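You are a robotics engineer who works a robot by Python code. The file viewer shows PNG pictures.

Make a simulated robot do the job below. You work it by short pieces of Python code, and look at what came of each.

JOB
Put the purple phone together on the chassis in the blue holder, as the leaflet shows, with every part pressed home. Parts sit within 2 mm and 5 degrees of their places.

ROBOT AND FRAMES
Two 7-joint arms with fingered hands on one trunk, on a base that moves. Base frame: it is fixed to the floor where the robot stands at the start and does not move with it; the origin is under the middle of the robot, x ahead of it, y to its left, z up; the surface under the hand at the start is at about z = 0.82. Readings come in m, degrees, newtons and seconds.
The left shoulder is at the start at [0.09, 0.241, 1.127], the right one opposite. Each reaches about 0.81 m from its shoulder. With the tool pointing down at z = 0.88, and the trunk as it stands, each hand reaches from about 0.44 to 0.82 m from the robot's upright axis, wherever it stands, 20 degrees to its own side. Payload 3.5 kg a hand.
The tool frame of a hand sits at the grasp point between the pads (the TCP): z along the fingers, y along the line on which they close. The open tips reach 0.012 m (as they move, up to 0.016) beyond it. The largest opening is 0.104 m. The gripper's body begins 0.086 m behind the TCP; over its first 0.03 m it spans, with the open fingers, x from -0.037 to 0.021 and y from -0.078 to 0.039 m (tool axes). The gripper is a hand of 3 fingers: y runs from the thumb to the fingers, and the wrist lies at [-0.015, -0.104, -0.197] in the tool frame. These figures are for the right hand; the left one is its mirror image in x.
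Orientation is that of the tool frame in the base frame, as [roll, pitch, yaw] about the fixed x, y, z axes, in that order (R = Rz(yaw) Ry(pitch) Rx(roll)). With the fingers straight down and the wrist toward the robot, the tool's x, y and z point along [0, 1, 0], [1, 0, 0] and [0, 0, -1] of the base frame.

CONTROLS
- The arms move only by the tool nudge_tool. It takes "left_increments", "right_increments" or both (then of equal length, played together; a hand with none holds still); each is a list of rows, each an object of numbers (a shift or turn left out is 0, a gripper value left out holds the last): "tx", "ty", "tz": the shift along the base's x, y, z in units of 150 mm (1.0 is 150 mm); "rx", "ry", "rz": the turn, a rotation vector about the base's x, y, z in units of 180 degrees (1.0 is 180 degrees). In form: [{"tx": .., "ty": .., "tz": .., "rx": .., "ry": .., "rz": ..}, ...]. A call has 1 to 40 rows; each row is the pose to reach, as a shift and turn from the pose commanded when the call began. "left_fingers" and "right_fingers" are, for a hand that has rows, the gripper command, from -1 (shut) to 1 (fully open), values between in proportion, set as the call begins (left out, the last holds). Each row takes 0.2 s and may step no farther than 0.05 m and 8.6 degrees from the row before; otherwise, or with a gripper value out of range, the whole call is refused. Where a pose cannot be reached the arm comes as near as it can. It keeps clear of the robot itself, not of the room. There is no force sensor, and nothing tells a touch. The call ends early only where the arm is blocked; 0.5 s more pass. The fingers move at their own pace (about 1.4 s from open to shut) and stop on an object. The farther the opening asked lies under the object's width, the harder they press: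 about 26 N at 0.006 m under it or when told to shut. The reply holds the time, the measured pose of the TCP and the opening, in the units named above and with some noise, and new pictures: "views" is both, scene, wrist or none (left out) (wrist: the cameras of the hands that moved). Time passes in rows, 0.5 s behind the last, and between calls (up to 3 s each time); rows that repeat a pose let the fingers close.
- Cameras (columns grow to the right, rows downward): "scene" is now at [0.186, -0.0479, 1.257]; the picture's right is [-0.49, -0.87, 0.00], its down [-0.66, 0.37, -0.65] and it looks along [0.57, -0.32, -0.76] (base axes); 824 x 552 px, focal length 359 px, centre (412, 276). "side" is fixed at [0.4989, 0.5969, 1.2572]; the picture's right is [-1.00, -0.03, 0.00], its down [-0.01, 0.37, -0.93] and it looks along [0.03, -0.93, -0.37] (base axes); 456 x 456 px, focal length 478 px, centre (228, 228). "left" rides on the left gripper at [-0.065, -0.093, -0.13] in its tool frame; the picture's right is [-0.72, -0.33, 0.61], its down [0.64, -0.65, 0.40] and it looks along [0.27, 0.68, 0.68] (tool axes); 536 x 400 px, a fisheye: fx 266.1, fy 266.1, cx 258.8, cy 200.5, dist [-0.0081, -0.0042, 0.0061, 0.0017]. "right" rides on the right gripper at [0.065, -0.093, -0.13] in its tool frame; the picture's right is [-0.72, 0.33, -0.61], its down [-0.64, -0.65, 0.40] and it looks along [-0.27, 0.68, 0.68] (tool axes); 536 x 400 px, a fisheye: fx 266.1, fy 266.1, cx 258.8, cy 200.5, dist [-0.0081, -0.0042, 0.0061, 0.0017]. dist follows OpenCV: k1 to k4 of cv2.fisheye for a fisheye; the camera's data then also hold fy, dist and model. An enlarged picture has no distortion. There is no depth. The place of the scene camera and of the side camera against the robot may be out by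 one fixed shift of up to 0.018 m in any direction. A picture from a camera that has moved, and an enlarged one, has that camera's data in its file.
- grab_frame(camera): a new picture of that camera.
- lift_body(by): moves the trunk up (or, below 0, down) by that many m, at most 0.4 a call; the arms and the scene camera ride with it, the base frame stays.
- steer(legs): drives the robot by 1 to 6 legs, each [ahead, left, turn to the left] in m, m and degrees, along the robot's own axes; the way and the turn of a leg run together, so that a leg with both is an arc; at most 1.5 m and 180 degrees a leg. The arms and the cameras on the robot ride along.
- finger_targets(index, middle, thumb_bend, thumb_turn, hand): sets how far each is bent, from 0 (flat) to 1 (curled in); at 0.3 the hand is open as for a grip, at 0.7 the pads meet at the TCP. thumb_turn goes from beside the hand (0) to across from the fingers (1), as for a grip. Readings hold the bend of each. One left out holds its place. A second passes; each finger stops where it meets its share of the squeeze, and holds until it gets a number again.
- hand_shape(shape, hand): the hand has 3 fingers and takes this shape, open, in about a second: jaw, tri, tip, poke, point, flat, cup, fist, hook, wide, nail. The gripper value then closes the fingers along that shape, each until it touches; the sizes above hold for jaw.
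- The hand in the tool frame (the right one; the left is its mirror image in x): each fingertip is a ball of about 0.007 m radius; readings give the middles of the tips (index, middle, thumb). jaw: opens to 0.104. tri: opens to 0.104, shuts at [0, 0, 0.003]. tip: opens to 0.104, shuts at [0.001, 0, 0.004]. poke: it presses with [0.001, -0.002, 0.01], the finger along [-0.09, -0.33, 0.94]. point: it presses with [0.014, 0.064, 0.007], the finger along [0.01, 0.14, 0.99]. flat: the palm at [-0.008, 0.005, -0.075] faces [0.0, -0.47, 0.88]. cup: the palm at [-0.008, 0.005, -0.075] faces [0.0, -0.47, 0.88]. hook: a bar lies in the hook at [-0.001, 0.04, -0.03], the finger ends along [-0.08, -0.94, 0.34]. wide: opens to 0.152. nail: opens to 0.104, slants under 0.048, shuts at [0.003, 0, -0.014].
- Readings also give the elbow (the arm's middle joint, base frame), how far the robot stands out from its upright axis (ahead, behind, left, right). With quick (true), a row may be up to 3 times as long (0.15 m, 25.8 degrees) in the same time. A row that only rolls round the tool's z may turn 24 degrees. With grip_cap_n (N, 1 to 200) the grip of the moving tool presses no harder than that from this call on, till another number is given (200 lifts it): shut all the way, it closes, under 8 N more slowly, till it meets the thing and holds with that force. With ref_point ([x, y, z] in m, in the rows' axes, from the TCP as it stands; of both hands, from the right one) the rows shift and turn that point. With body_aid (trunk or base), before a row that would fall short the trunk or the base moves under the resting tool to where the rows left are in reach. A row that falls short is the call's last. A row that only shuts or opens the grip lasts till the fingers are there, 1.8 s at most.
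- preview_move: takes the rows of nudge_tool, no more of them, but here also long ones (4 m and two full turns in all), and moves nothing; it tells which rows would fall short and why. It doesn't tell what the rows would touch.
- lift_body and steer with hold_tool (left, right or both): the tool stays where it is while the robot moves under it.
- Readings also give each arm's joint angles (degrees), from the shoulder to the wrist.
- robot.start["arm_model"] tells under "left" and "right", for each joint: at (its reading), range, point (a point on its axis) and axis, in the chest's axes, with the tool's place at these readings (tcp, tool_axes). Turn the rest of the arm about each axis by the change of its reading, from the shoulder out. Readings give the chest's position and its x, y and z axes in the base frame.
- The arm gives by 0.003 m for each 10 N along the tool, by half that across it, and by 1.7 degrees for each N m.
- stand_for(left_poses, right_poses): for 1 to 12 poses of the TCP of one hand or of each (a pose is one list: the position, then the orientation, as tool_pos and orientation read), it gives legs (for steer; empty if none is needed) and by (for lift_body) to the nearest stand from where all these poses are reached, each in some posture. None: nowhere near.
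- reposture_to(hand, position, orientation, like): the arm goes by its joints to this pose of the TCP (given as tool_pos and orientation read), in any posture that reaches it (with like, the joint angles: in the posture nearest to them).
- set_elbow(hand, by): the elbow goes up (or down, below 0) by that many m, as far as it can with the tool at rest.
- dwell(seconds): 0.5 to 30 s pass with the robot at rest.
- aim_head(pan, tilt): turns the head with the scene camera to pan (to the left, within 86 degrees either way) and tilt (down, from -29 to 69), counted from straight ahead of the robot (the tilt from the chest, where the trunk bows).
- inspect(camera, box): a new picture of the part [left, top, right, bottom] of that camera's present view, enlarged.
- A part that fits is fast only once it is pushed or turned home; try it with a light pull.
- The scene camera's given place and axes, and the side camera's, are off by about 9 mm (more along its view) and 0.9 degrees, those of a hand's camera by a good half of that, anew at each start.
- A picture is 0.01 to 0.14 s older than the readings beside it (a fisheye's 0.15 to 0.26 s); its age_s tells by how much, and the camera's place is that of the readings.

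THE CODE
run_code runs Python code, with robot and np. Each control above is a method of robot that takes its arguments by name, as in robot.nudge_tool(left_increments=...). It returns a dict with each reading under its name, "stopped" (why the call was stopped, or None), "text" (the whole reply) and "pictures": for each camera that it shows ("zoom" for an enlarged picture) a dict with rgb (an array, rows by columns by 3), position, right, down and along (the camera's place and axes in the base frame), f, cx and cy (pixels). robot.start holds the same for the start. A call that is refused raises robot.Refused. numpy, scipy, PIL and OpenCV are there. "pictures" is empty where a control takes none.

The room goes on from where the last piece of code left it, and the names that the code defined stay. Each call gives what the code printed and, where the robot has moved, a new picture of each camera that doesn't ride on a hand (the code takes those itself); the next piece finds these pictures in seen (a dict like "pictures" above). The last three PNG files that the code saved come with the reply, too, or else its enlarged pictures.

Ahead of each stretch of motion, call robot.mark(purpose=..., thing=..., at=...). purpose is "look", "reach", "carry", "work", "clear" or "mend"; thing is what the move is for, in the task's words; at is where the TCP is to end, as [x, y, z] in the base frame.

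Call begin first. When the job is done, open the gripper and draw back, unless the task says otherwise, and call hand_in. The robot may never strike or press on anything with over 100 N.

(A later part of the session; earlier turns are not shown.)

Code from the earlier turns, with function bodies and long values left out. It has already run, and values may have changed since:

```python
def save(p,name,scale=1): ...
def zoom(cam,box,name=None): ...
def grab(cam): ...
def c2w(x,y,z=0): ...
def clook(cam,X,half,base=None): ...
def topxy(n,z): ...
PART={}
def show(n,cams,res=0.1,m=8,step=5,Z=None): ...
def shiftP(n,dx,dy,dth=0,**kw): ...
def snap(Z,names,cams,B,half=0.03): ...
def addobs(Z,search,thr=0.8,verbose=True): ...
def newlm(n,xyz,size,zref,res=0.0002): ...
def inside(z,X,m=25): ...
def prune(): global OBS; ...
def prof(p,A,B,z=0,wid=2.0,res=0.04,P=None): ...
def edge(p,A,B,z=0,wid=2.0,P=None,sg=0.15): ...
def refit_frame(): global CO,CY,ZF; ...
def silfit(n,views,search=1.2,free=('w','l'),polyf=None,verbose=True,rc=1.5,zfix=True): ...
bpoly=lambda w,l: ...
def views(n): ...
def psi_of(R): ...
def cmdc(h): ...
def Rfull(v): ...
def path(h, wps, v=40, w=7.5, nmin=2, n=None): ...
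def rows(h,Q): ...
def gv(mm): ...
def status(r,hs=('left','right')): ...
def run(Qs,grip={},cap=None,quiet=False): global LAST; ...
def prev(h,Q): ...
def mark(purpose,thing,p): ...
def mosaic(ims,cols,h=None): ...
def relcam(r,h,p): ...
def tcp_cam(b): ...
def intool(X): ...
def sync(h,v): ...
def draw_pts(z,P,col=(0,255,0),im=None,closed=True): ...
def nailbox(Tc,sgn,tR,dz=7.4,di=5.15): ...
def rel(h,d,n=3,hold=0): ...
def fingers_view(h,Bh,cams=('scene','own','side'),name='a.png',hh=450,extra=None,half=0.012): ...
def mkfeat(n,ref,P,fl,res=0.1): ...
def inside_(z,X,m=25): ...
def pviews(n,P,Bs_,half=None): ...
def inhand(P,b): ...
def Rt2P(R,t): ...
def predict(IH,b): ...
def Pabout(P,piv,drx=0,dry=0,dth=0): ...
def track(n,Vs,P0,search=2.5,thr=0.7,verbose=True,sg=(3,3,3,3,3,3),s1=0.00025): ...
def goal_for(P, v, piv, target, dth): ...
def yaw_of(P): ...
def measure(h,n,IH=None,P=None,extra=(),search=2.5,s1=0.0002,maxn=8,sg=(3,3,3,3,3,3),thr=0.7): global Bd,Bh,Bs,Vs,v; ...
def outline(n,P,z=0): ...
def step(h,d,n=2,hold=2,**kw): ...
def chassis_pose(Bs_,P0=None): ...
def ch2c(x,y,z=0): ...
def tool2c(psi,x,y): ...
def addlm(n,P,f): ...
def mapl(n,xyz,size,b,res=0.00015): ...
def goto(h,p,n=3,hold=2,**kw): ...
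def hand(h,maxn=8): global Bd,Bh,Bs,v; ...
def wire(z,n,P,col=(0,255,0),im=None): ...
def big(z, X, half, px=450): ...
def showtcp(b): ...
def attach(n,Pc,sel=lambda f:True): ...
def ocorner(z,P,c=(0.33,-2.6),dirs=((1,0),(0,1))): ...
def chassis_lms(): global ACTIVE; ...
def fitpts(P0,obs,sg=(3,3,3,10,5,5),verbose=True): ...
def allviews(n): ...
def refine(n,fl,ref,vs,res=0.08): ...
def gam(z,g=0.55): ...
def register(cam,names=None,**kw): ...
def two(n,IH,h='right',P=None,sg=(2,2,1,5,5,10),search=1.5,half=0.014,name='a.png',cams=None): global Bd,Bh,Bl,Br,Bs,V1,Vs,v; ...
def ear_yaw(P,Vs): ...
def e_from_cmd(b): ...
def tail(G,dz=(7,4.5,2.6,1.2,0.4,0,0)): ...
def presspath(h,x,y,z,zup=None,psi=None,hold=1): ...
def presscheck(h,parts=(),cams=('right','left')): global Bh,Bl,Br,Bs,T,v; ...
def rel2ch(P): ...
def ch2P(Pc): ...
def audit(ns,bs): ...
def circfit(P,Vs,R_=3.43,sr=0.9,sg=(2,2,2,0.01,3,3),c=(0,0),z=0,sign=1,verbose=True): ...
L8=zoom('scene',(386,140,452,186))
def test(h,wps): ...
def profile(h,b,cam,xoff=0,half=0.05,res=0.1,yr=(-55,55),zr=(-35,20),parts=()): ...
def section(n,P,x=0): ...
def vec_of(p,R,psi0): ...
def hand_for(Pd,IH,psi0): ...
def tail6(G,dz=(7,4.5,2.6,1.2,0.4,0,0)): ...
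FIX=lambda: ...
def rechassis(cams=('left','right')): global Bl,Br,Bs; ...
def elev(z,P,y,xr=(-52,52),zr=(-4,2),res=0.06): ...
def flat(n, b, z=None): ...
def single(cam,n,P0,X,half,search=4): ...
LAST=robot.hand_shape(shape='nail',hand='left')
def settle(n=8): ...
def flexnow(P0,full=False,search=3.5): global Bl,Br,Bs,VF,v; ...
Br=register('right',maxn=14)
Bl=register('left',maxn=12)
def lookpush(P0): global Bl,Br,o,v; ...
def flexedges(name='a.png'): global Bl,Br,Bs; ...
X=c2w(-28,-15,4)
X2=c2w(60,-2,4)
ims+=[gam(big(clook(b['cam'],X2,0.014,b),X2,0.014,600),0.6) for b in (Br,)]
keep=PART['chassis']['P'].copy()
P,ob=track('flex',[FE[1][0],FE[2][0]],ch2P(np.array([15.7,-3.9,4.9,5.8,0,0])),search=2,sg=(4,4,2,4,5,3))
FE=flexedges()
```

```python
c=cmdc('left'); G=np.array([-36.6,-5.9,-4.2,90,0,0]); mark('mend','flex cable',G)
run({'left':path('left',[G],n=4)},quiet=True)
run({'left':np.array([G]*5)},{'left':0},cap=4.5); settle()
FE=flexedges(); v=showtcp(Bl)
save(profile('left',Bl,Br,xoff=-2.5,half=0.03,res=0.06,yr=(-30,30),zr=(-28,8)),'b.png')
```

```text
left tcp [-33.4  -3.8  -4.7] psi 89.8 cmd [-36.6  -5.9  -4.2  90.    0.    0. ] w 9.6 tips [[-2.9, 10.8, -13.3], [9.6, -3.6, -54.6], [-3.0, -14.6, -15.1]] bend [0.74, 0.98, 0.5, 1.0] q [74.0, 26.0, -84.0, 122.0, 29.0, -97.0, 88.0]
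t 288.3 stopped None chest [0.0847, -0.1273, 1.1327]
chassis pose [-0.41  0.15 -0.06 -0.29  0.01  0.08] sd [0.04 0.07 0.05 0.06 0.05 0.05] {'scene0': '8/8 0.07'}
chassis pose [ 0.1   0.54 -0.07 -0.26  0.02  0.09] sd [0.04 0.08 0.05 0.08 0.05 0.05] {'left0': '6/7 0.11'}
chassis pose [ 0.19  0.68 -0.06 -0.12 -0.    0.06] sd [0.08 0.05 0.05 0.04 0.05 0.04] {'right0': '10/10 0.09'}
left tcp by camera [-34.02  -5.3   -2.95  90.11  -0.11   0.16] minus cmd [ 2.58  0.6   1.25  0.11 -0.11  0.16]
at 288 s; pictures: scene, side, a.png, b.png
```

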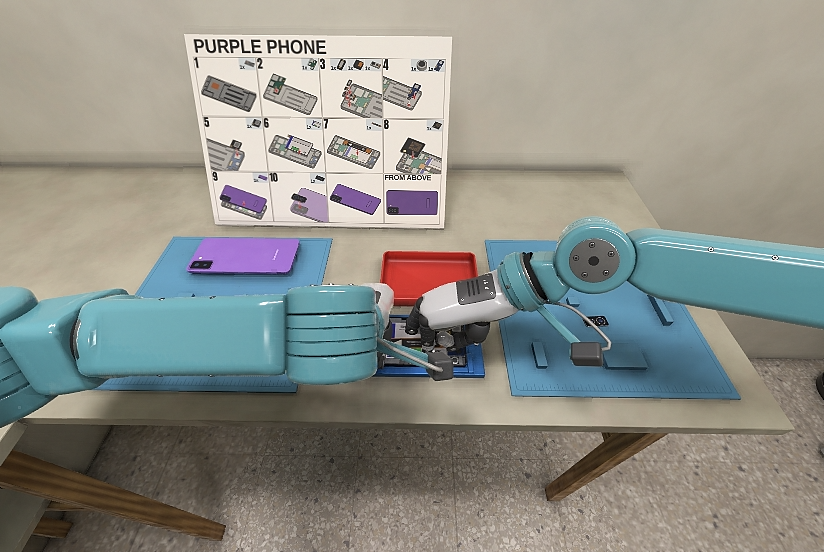

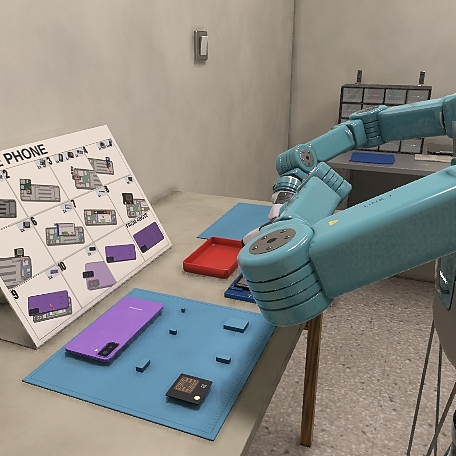

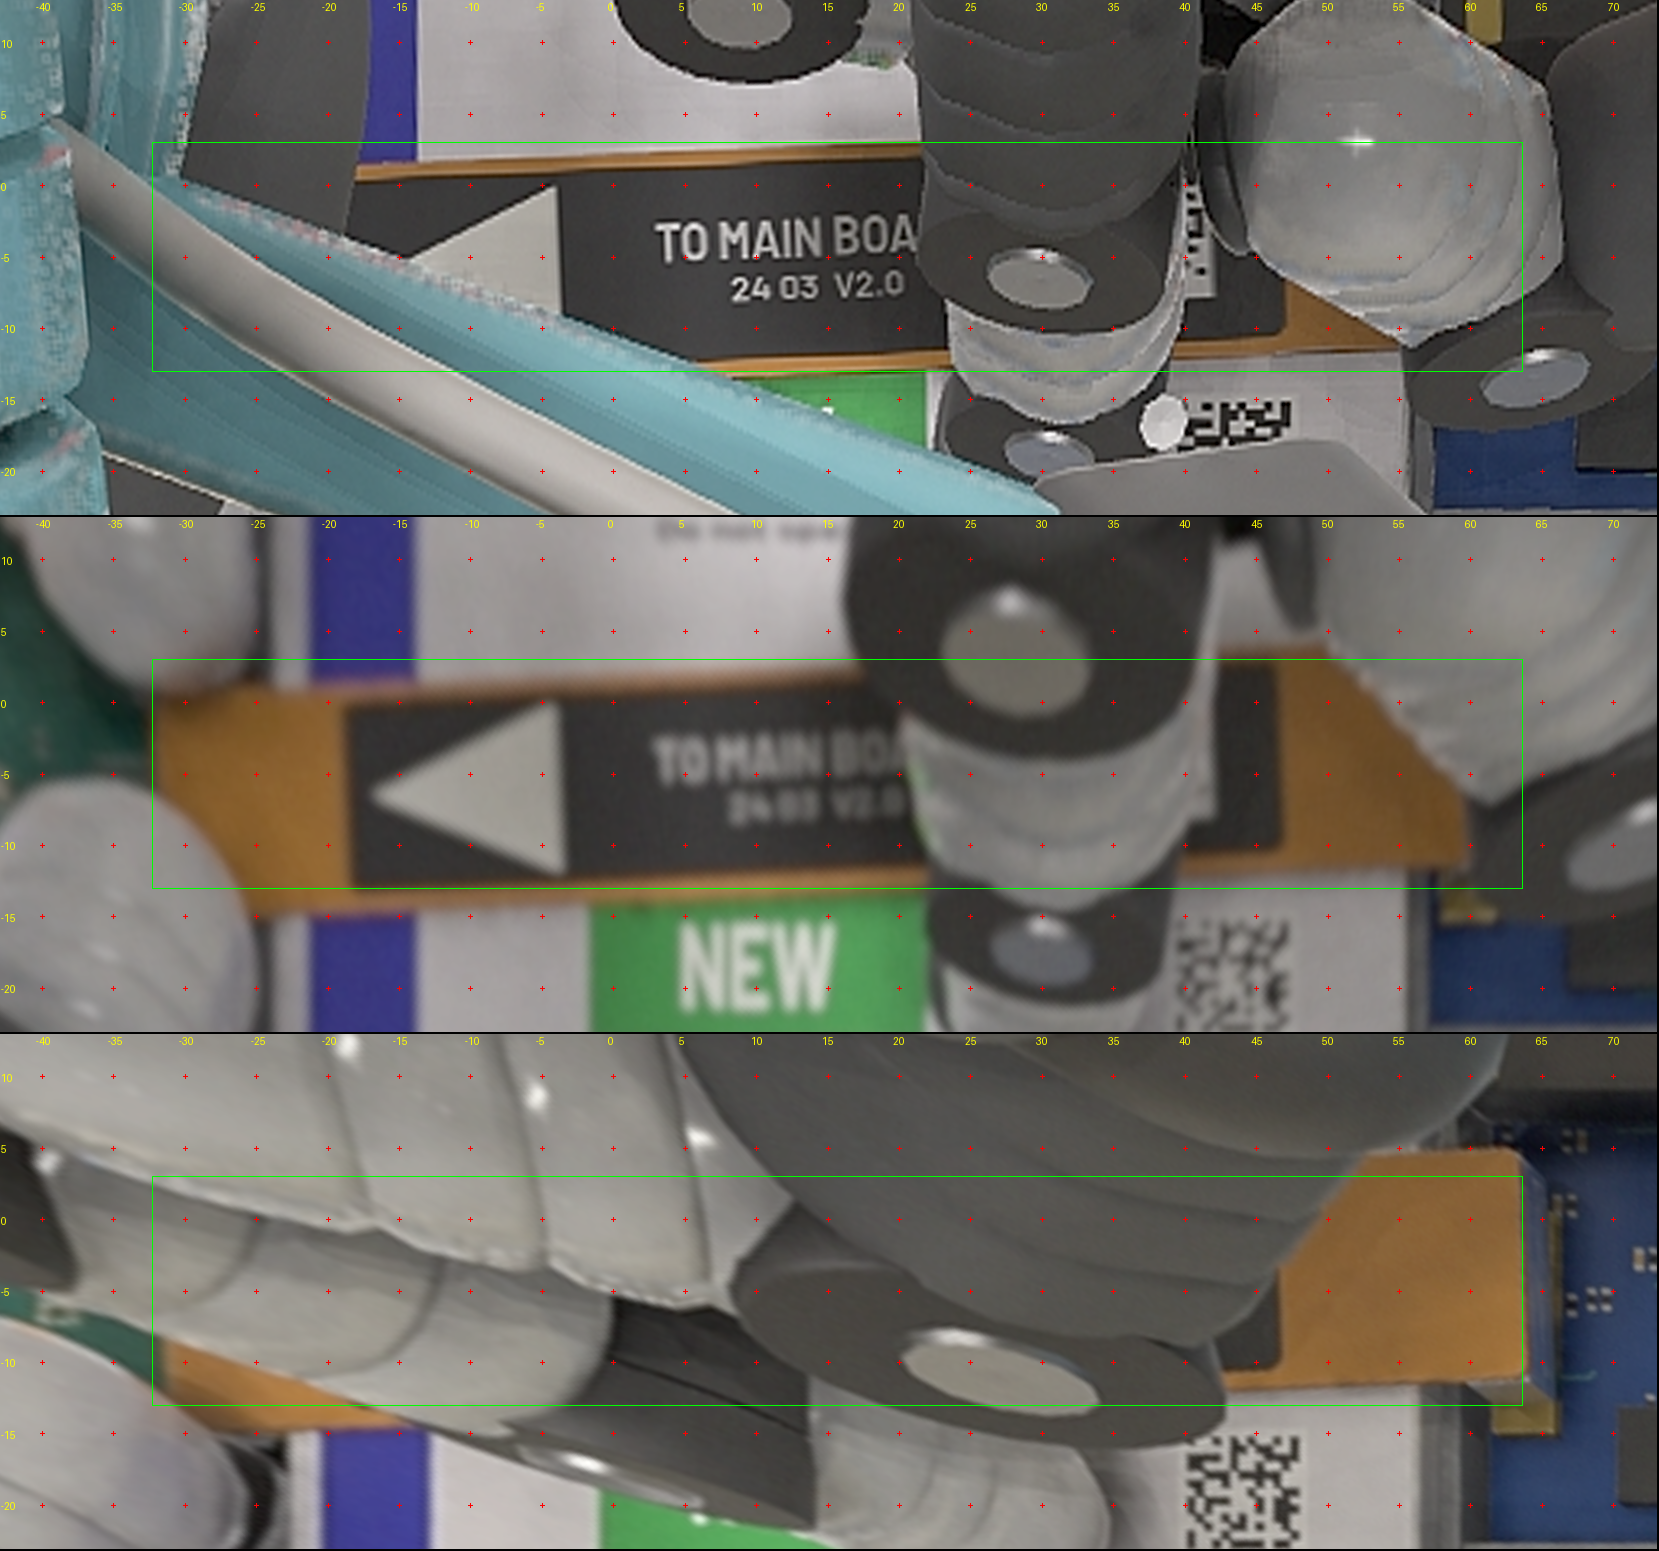

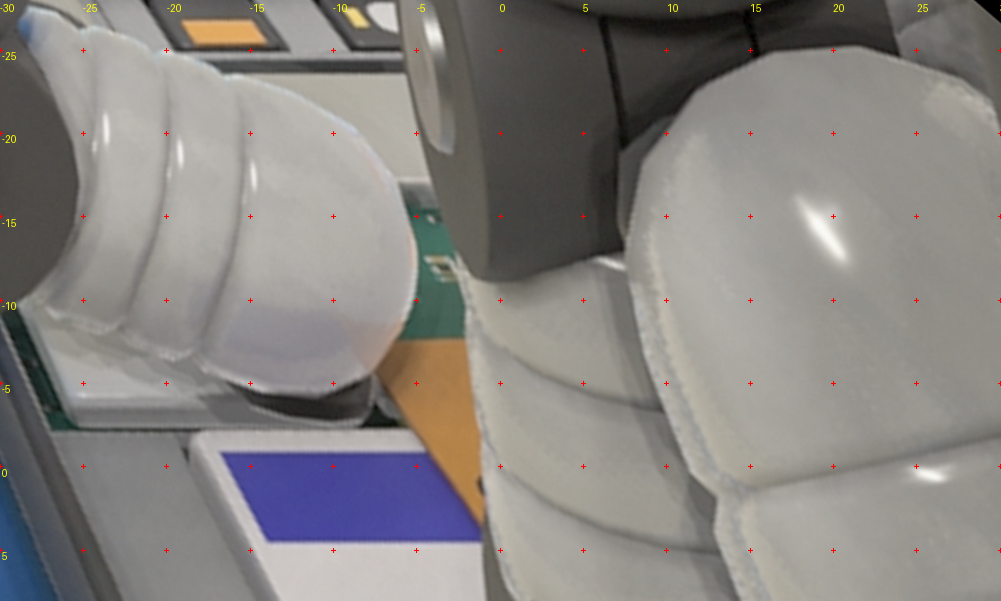

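```python
def flexfit(P0):
    keep=PART['chassis']['P'].copy(); out=[]
    for z,Pc_ in FE[:2]:
        PART['chassis']['P']=Pc_
        P,ob=track('flex',[z],ch2P(np.array(P0,float)),search=2,sg=(4,4,0.05,4,0.05,0.05)); out.append(rel2ch(P)); print(z['cam'],out[-1].round(2))
    PART['chassis']['P']=keep; return out
o=flexfit([15.7,-5.2,4.9,2.5,0,0])
a=np.mean(o,0); yl=a[1]-45.4*np.sin(np.radians(a[3])); print('left plug',yl)
d=np.array([0,-5.0-yl+0.17,0,-a[3]]); print(d)
step('left',d,n=3,hold=2); settle()
FE=flexedges(); v=showtcp(Bl); o=flexfit([15.7,-5.0,4.9,0.5,0,0])
```

```text
flex pose [15.44 -5.08  4.81  1.98  0.01  0.08] sd [0.04 0.06 0.05 0.15 0.05 0.05] {'scene0': '4/4 0.04'}
scene [15.87 -5.16  4.9   2.27  0.   -0.  ]
flex pose [15.91 -4.74  4.8   1.97  0.02  0.09] sd [0.05 0.07 0.05 0.18 0.05 0.05] {'left0': '5/8 0.22'}
left [15.82 -5.2   4.89  2.23 -0.    0.  ]
left plug -6.963679415267786
[ 0.      2.1337  0.     -2.2511]
chassis pose [-0.38  0.15 -0.06 -0.26  0.01  0.09] sd [0.03 0.06 0.05 0.06 0.05 0.05] {'scene0': '9/9 0.08'}
chassis pose [ 0.15  0.72 -0.07 -0.43 -0.    0.1 ] sd [0.06 0.08 0.05 0.08 0.05 0.05] {'left0': '4/5 0.13'}
chassis pose [ 0.21  0.67 -0.06 -0.11 -0.    0.07] sd [0.08 0.05 0.05 0.05 0.05 0.04] {'right0': '9/9 0.09'}
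left tcp by camera [-34.39  -4.14  -3.28  87.96  -0.13   0.25] minus cmd [ 2.21 -0.37  0.92  0.21 -0.13  0.25]
flex pose [15.29 -5.03  4.81  1.26  0.01  0.09] sd [0.04 0.05 0.05 0.12 0.05 0.05] {'scene0': '5/6 0.05'}
scene [15.69 -5.11  4.9   1.52 -0.   -0.  ]
flex pose [15.79 -4.63  4.79  1.82  0.    0.1 ] sd [0.05 0.08 0.05 0.21 0.05 0.05] {'left0': '3/7 0.31'}
left [15.67 -5.23  4.9   2.25 -0.   -0.  ]
at 289 s; pictures: scene, side, a.png
```

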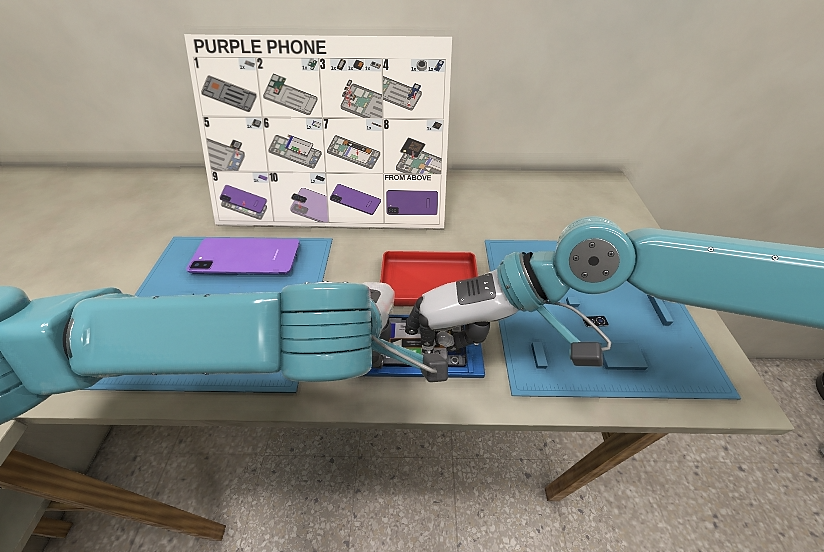

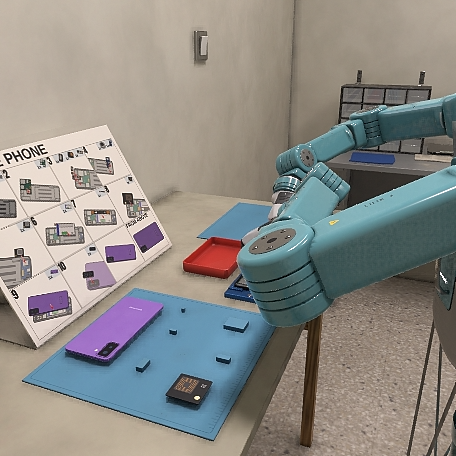

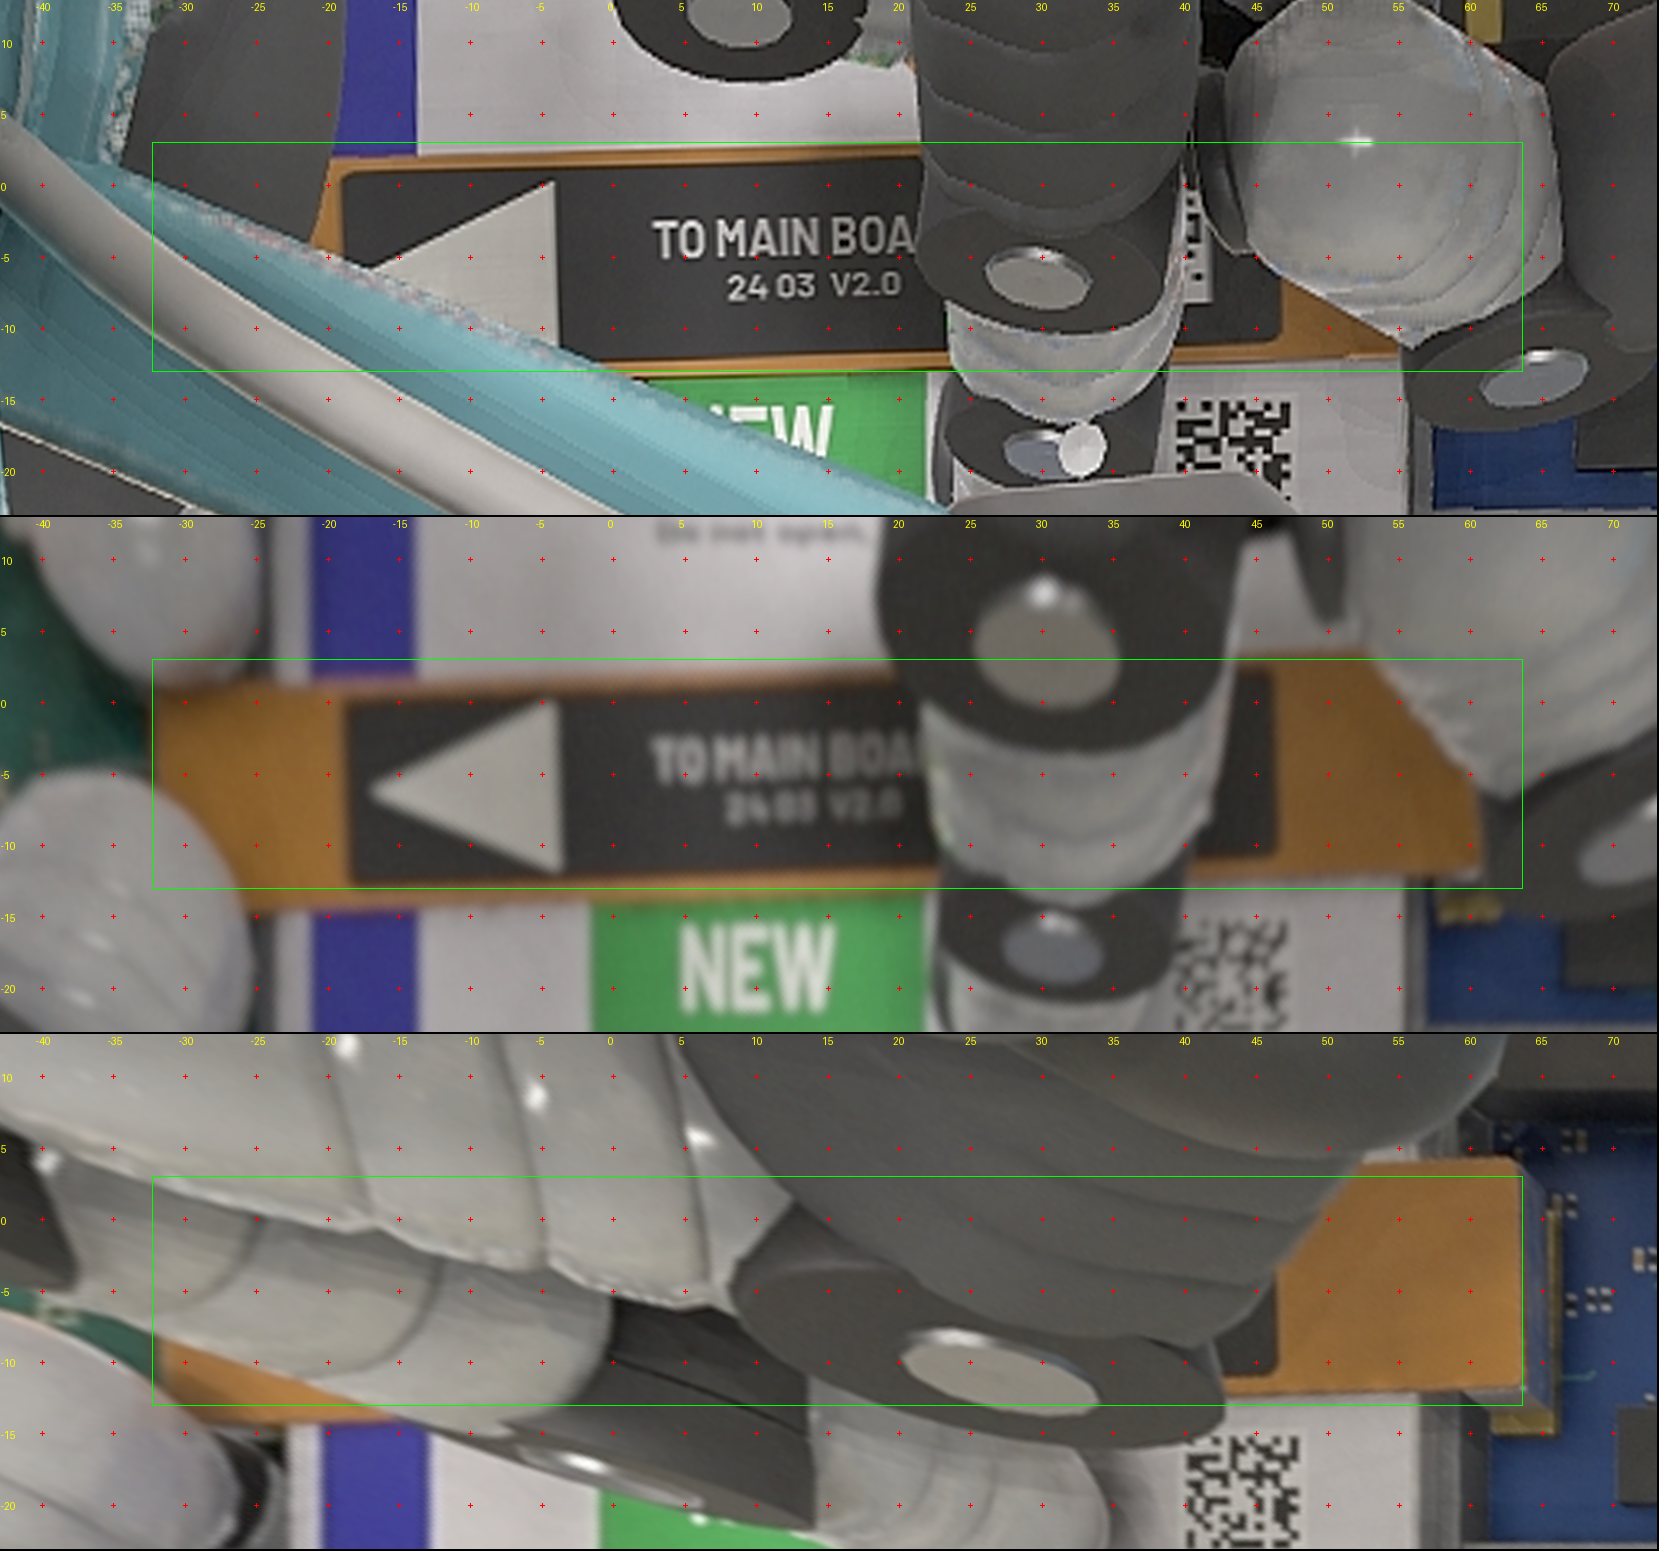

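```python
step('left',[0,1.7,0,-1.0],n=3,hold=2); settle()
FE=flexedges(); v=showtcp(Bl); o=flexfit([15.7,-5.0,4.9,0.5,0,0])
```

```text
chassis pose [-0.4   0.18 -0.06 -0.28  0.01  0.09] sd [0.03 0.07 0.05 0.06 0.05 0.05] {'scene0': '9/9 0.08'}
chassis pose [-0.02  0.62 -0.08 -0.41  0.01  0.11] sd [0.06 0.08 0.05 0.09 0.05 0.05] {'left0': '4/5 0.22'}
chassis pose [ 0.18  0.68 -0.06 -0.12  0.    0.06] sd [0.08 0.05 0.05 0.04 0.05 0.04] {'right0': '10/10 0.10'}
left tcp by camera [-34.36  -4.06  -3.31  87.12  -0.07   0.19] minus cmd [ 2.24 -2.    0.89  0.37 -0.07  0.19]
flex pose [15.29 -5.03  4.81  1.18  0.01  0.09] sd [0.04 0.05 0.05 0.12 0.05 0.05] {'scene0': '6/6 0.05'}
scene [15.71 -5.13  4.9   1.46 -0.   -0.  ]
flex pose [15.77 -4.75  4.78  1.8   0.01  0.1 ] sd [0.05 0.08 0.05 0.2  0.05 0.05] {'left0': '4/7 0.23'}
left [15.82 -5.25  4.89  2.21 -0.   -0.  ]
at 291 s; pictures: scene, side, a.png
```

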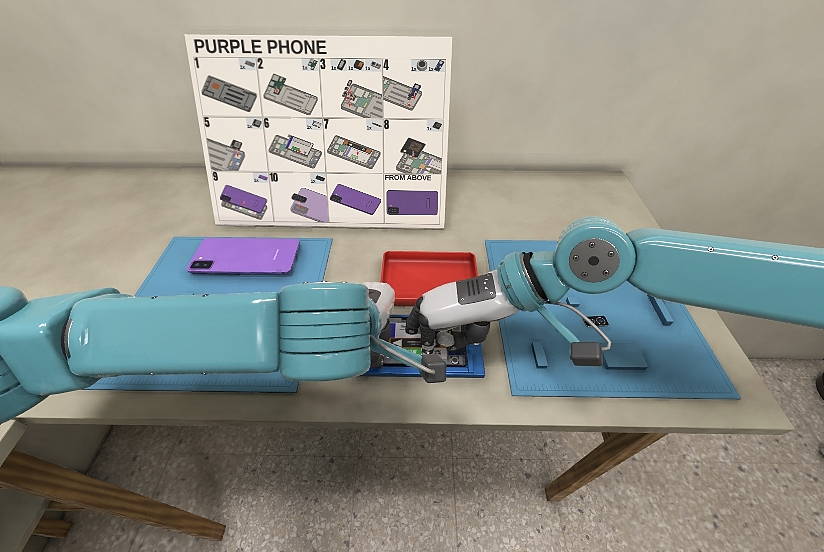

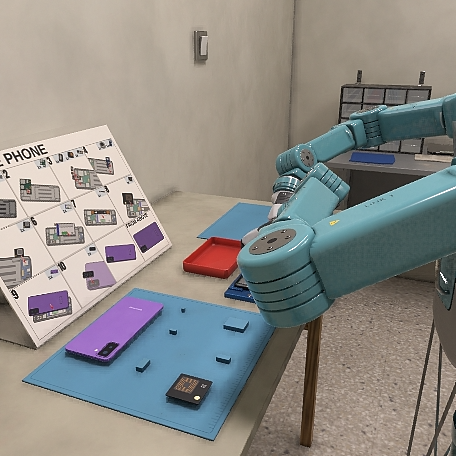

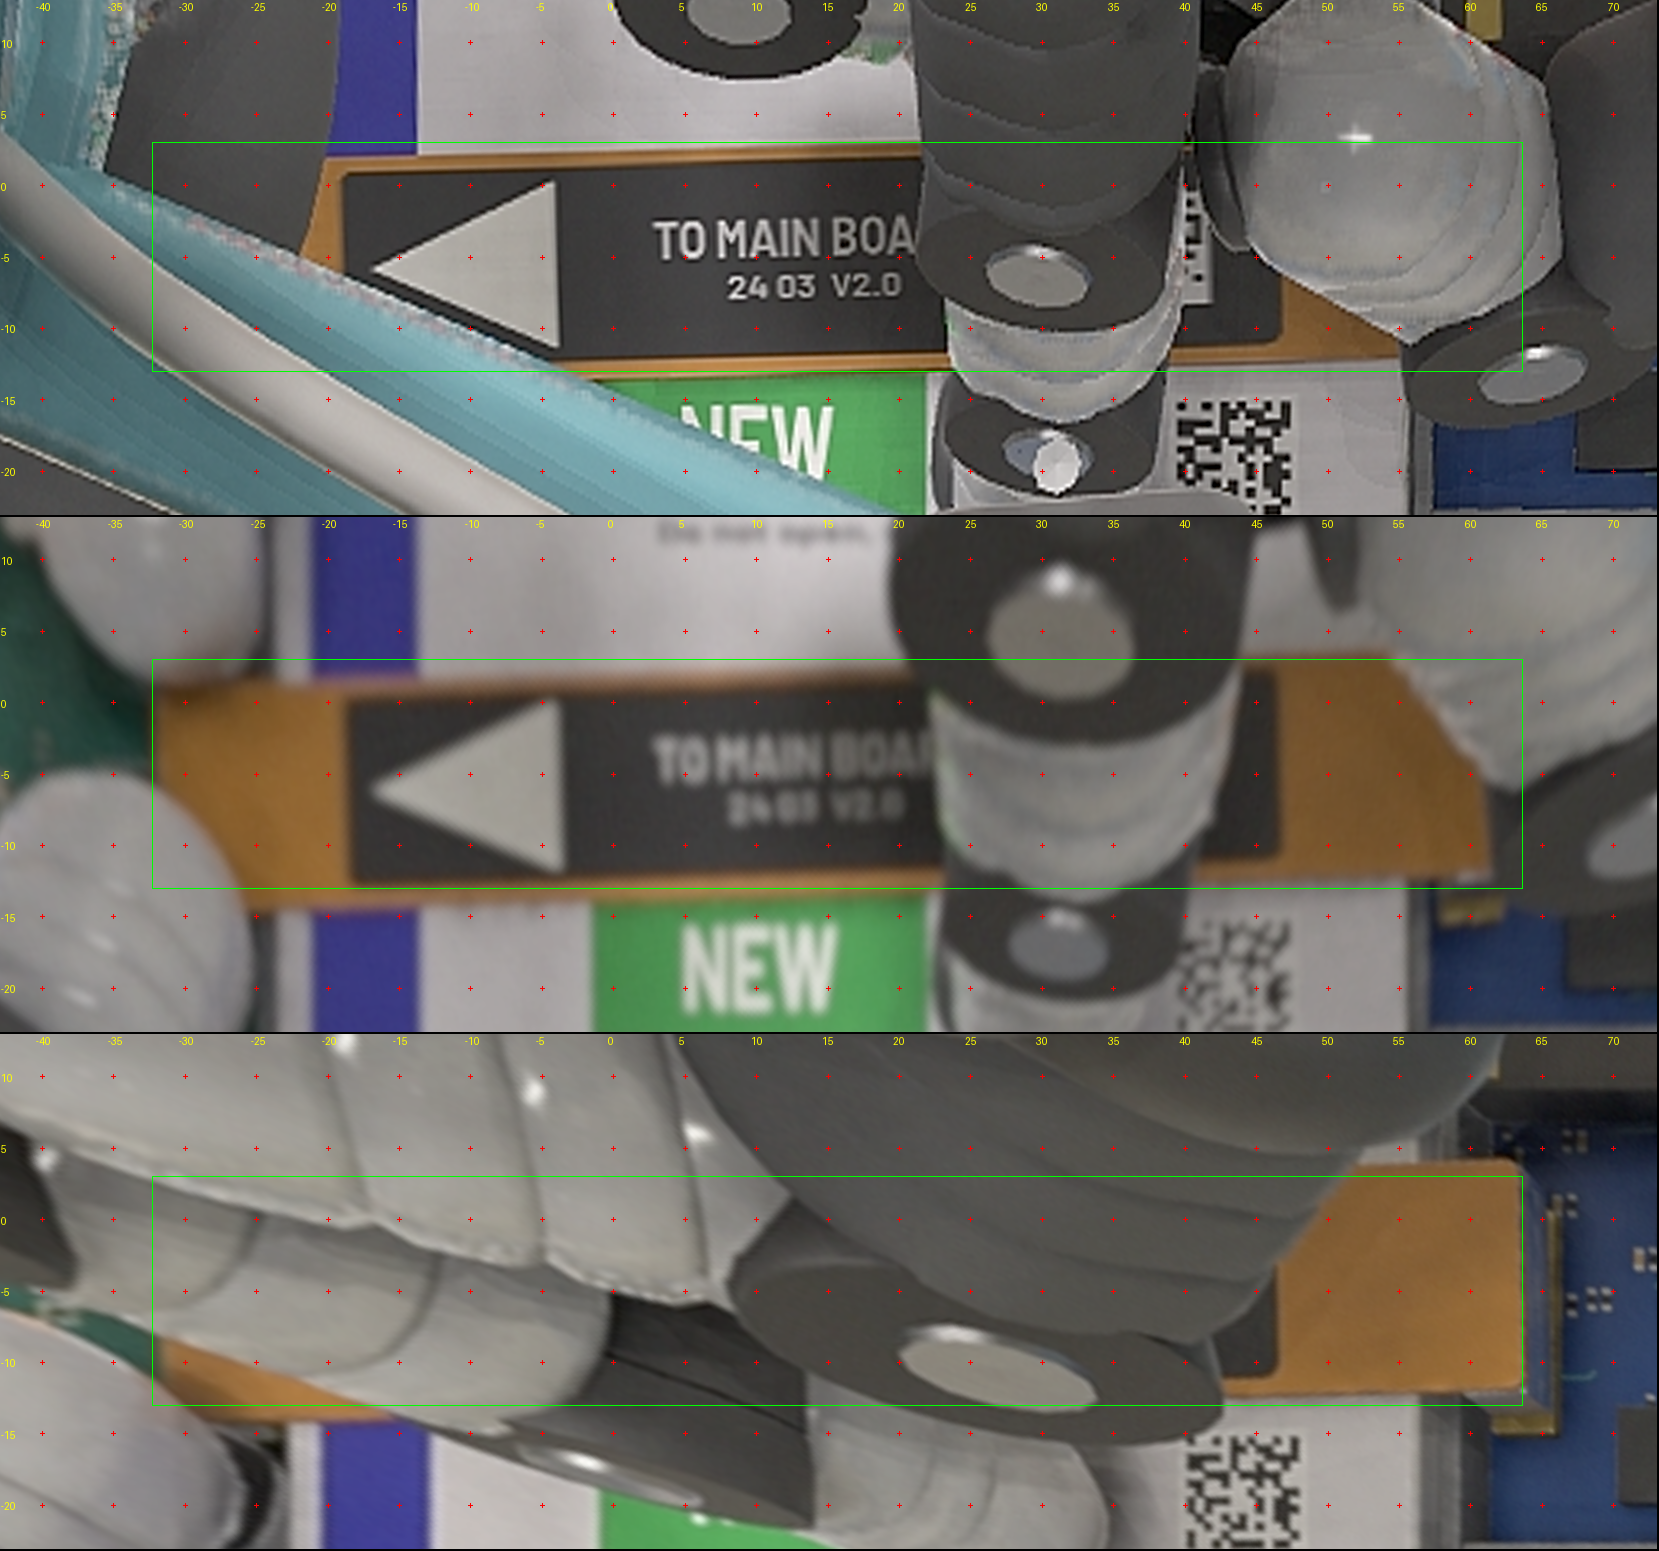

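```python
FLX=np.array([15.71,-5.13,4.9,1.5,0,0])
Z8=zoom('scene',[384,118,448,178]); Z9=zoom('scene',[208,168,274,226]); Z10=zoom('scene',[268,168,334,226]); Z11=zoom('scene',[325,168,389,226]); Z12=zoom('scene',[382,170,446,228])
print(Z8['rgb'].shape)
save(mosaic([Z8,Z9],2,h=850),'a.png'); save(mosaic([Z10,Z11,Z12],3,h=560),'b.png'); save(L8,'c.png',1.6)
```

```text
(552, 824, 3)
at 291 s; pictures: a.png, b.png, c.png
```

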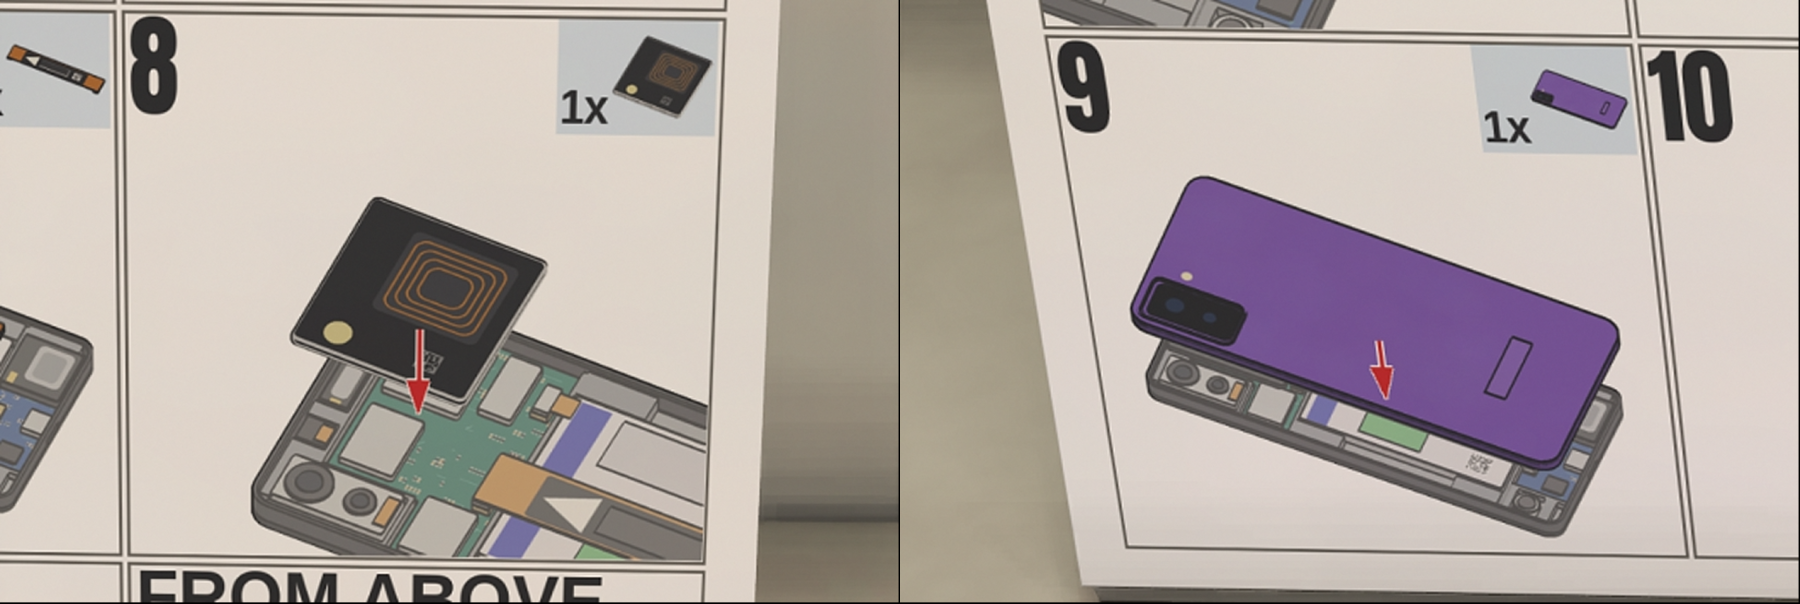

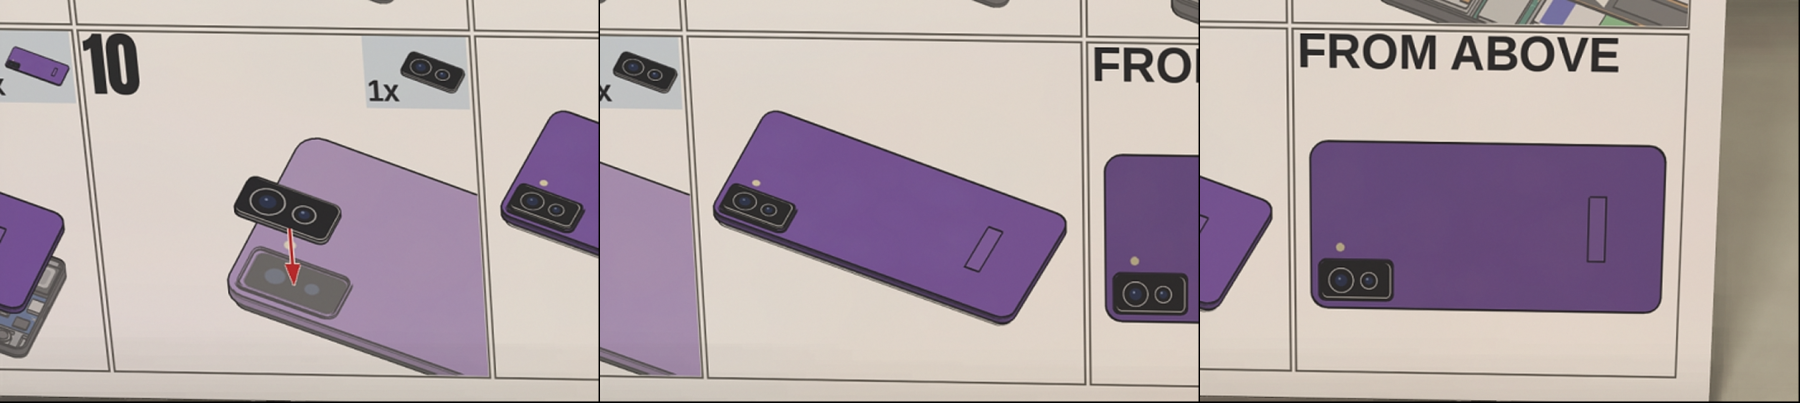

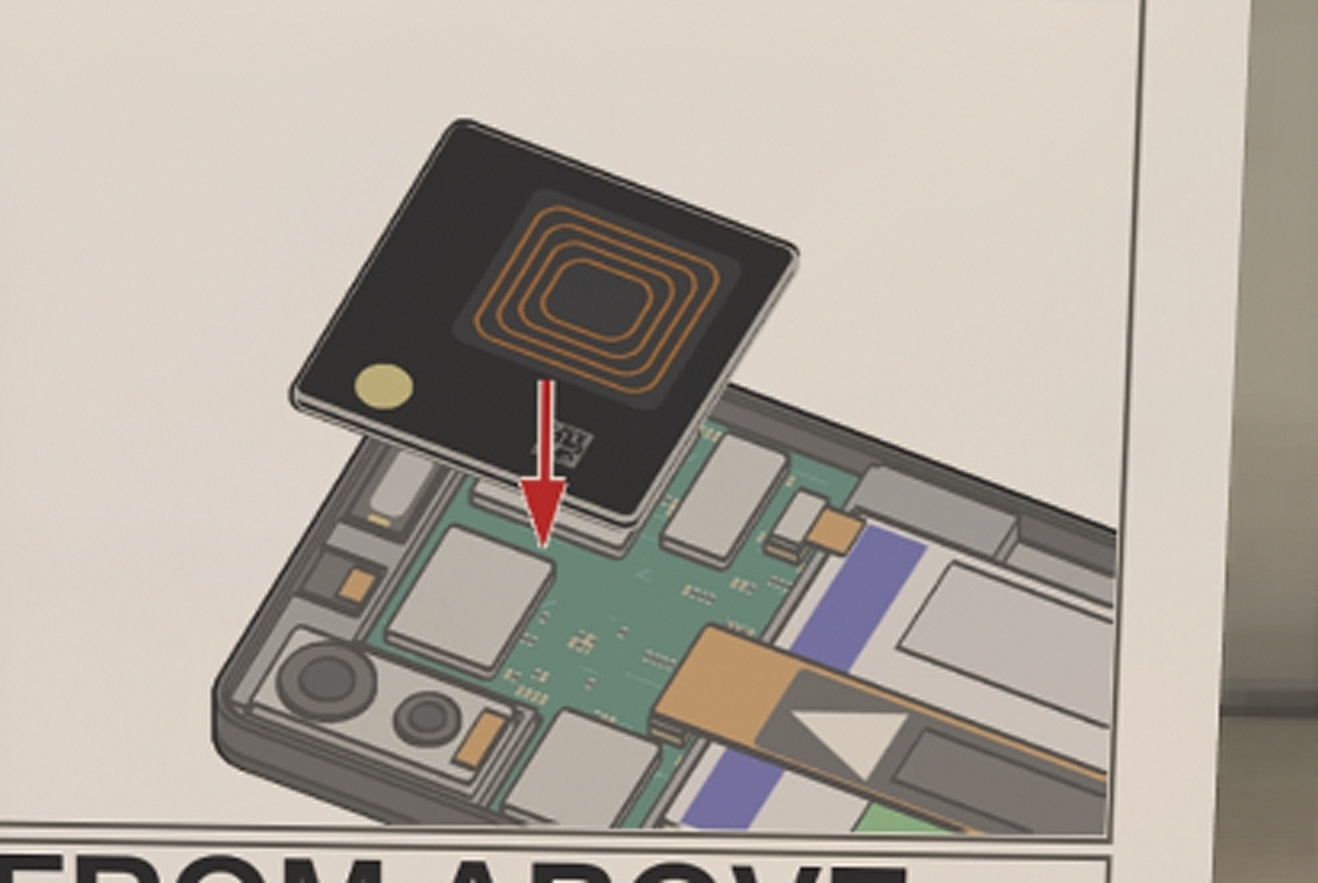

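```python
S_=grab('scene')
def zp(box):
    z=zoom('scene',box); return z
Z8b=zp([388,128,448,176]); Z7b=zp([322,122,388,172]); Z6b=zp([262,120,328,170]); Z5b=zp([200,118,268,172])
save(Z8b,'a.png',2); save(Z7b,'b.png',2); save(Z6b,'c.png',2)
```

```text
at 291 s; pictures: a.png, b.png, c.png
```

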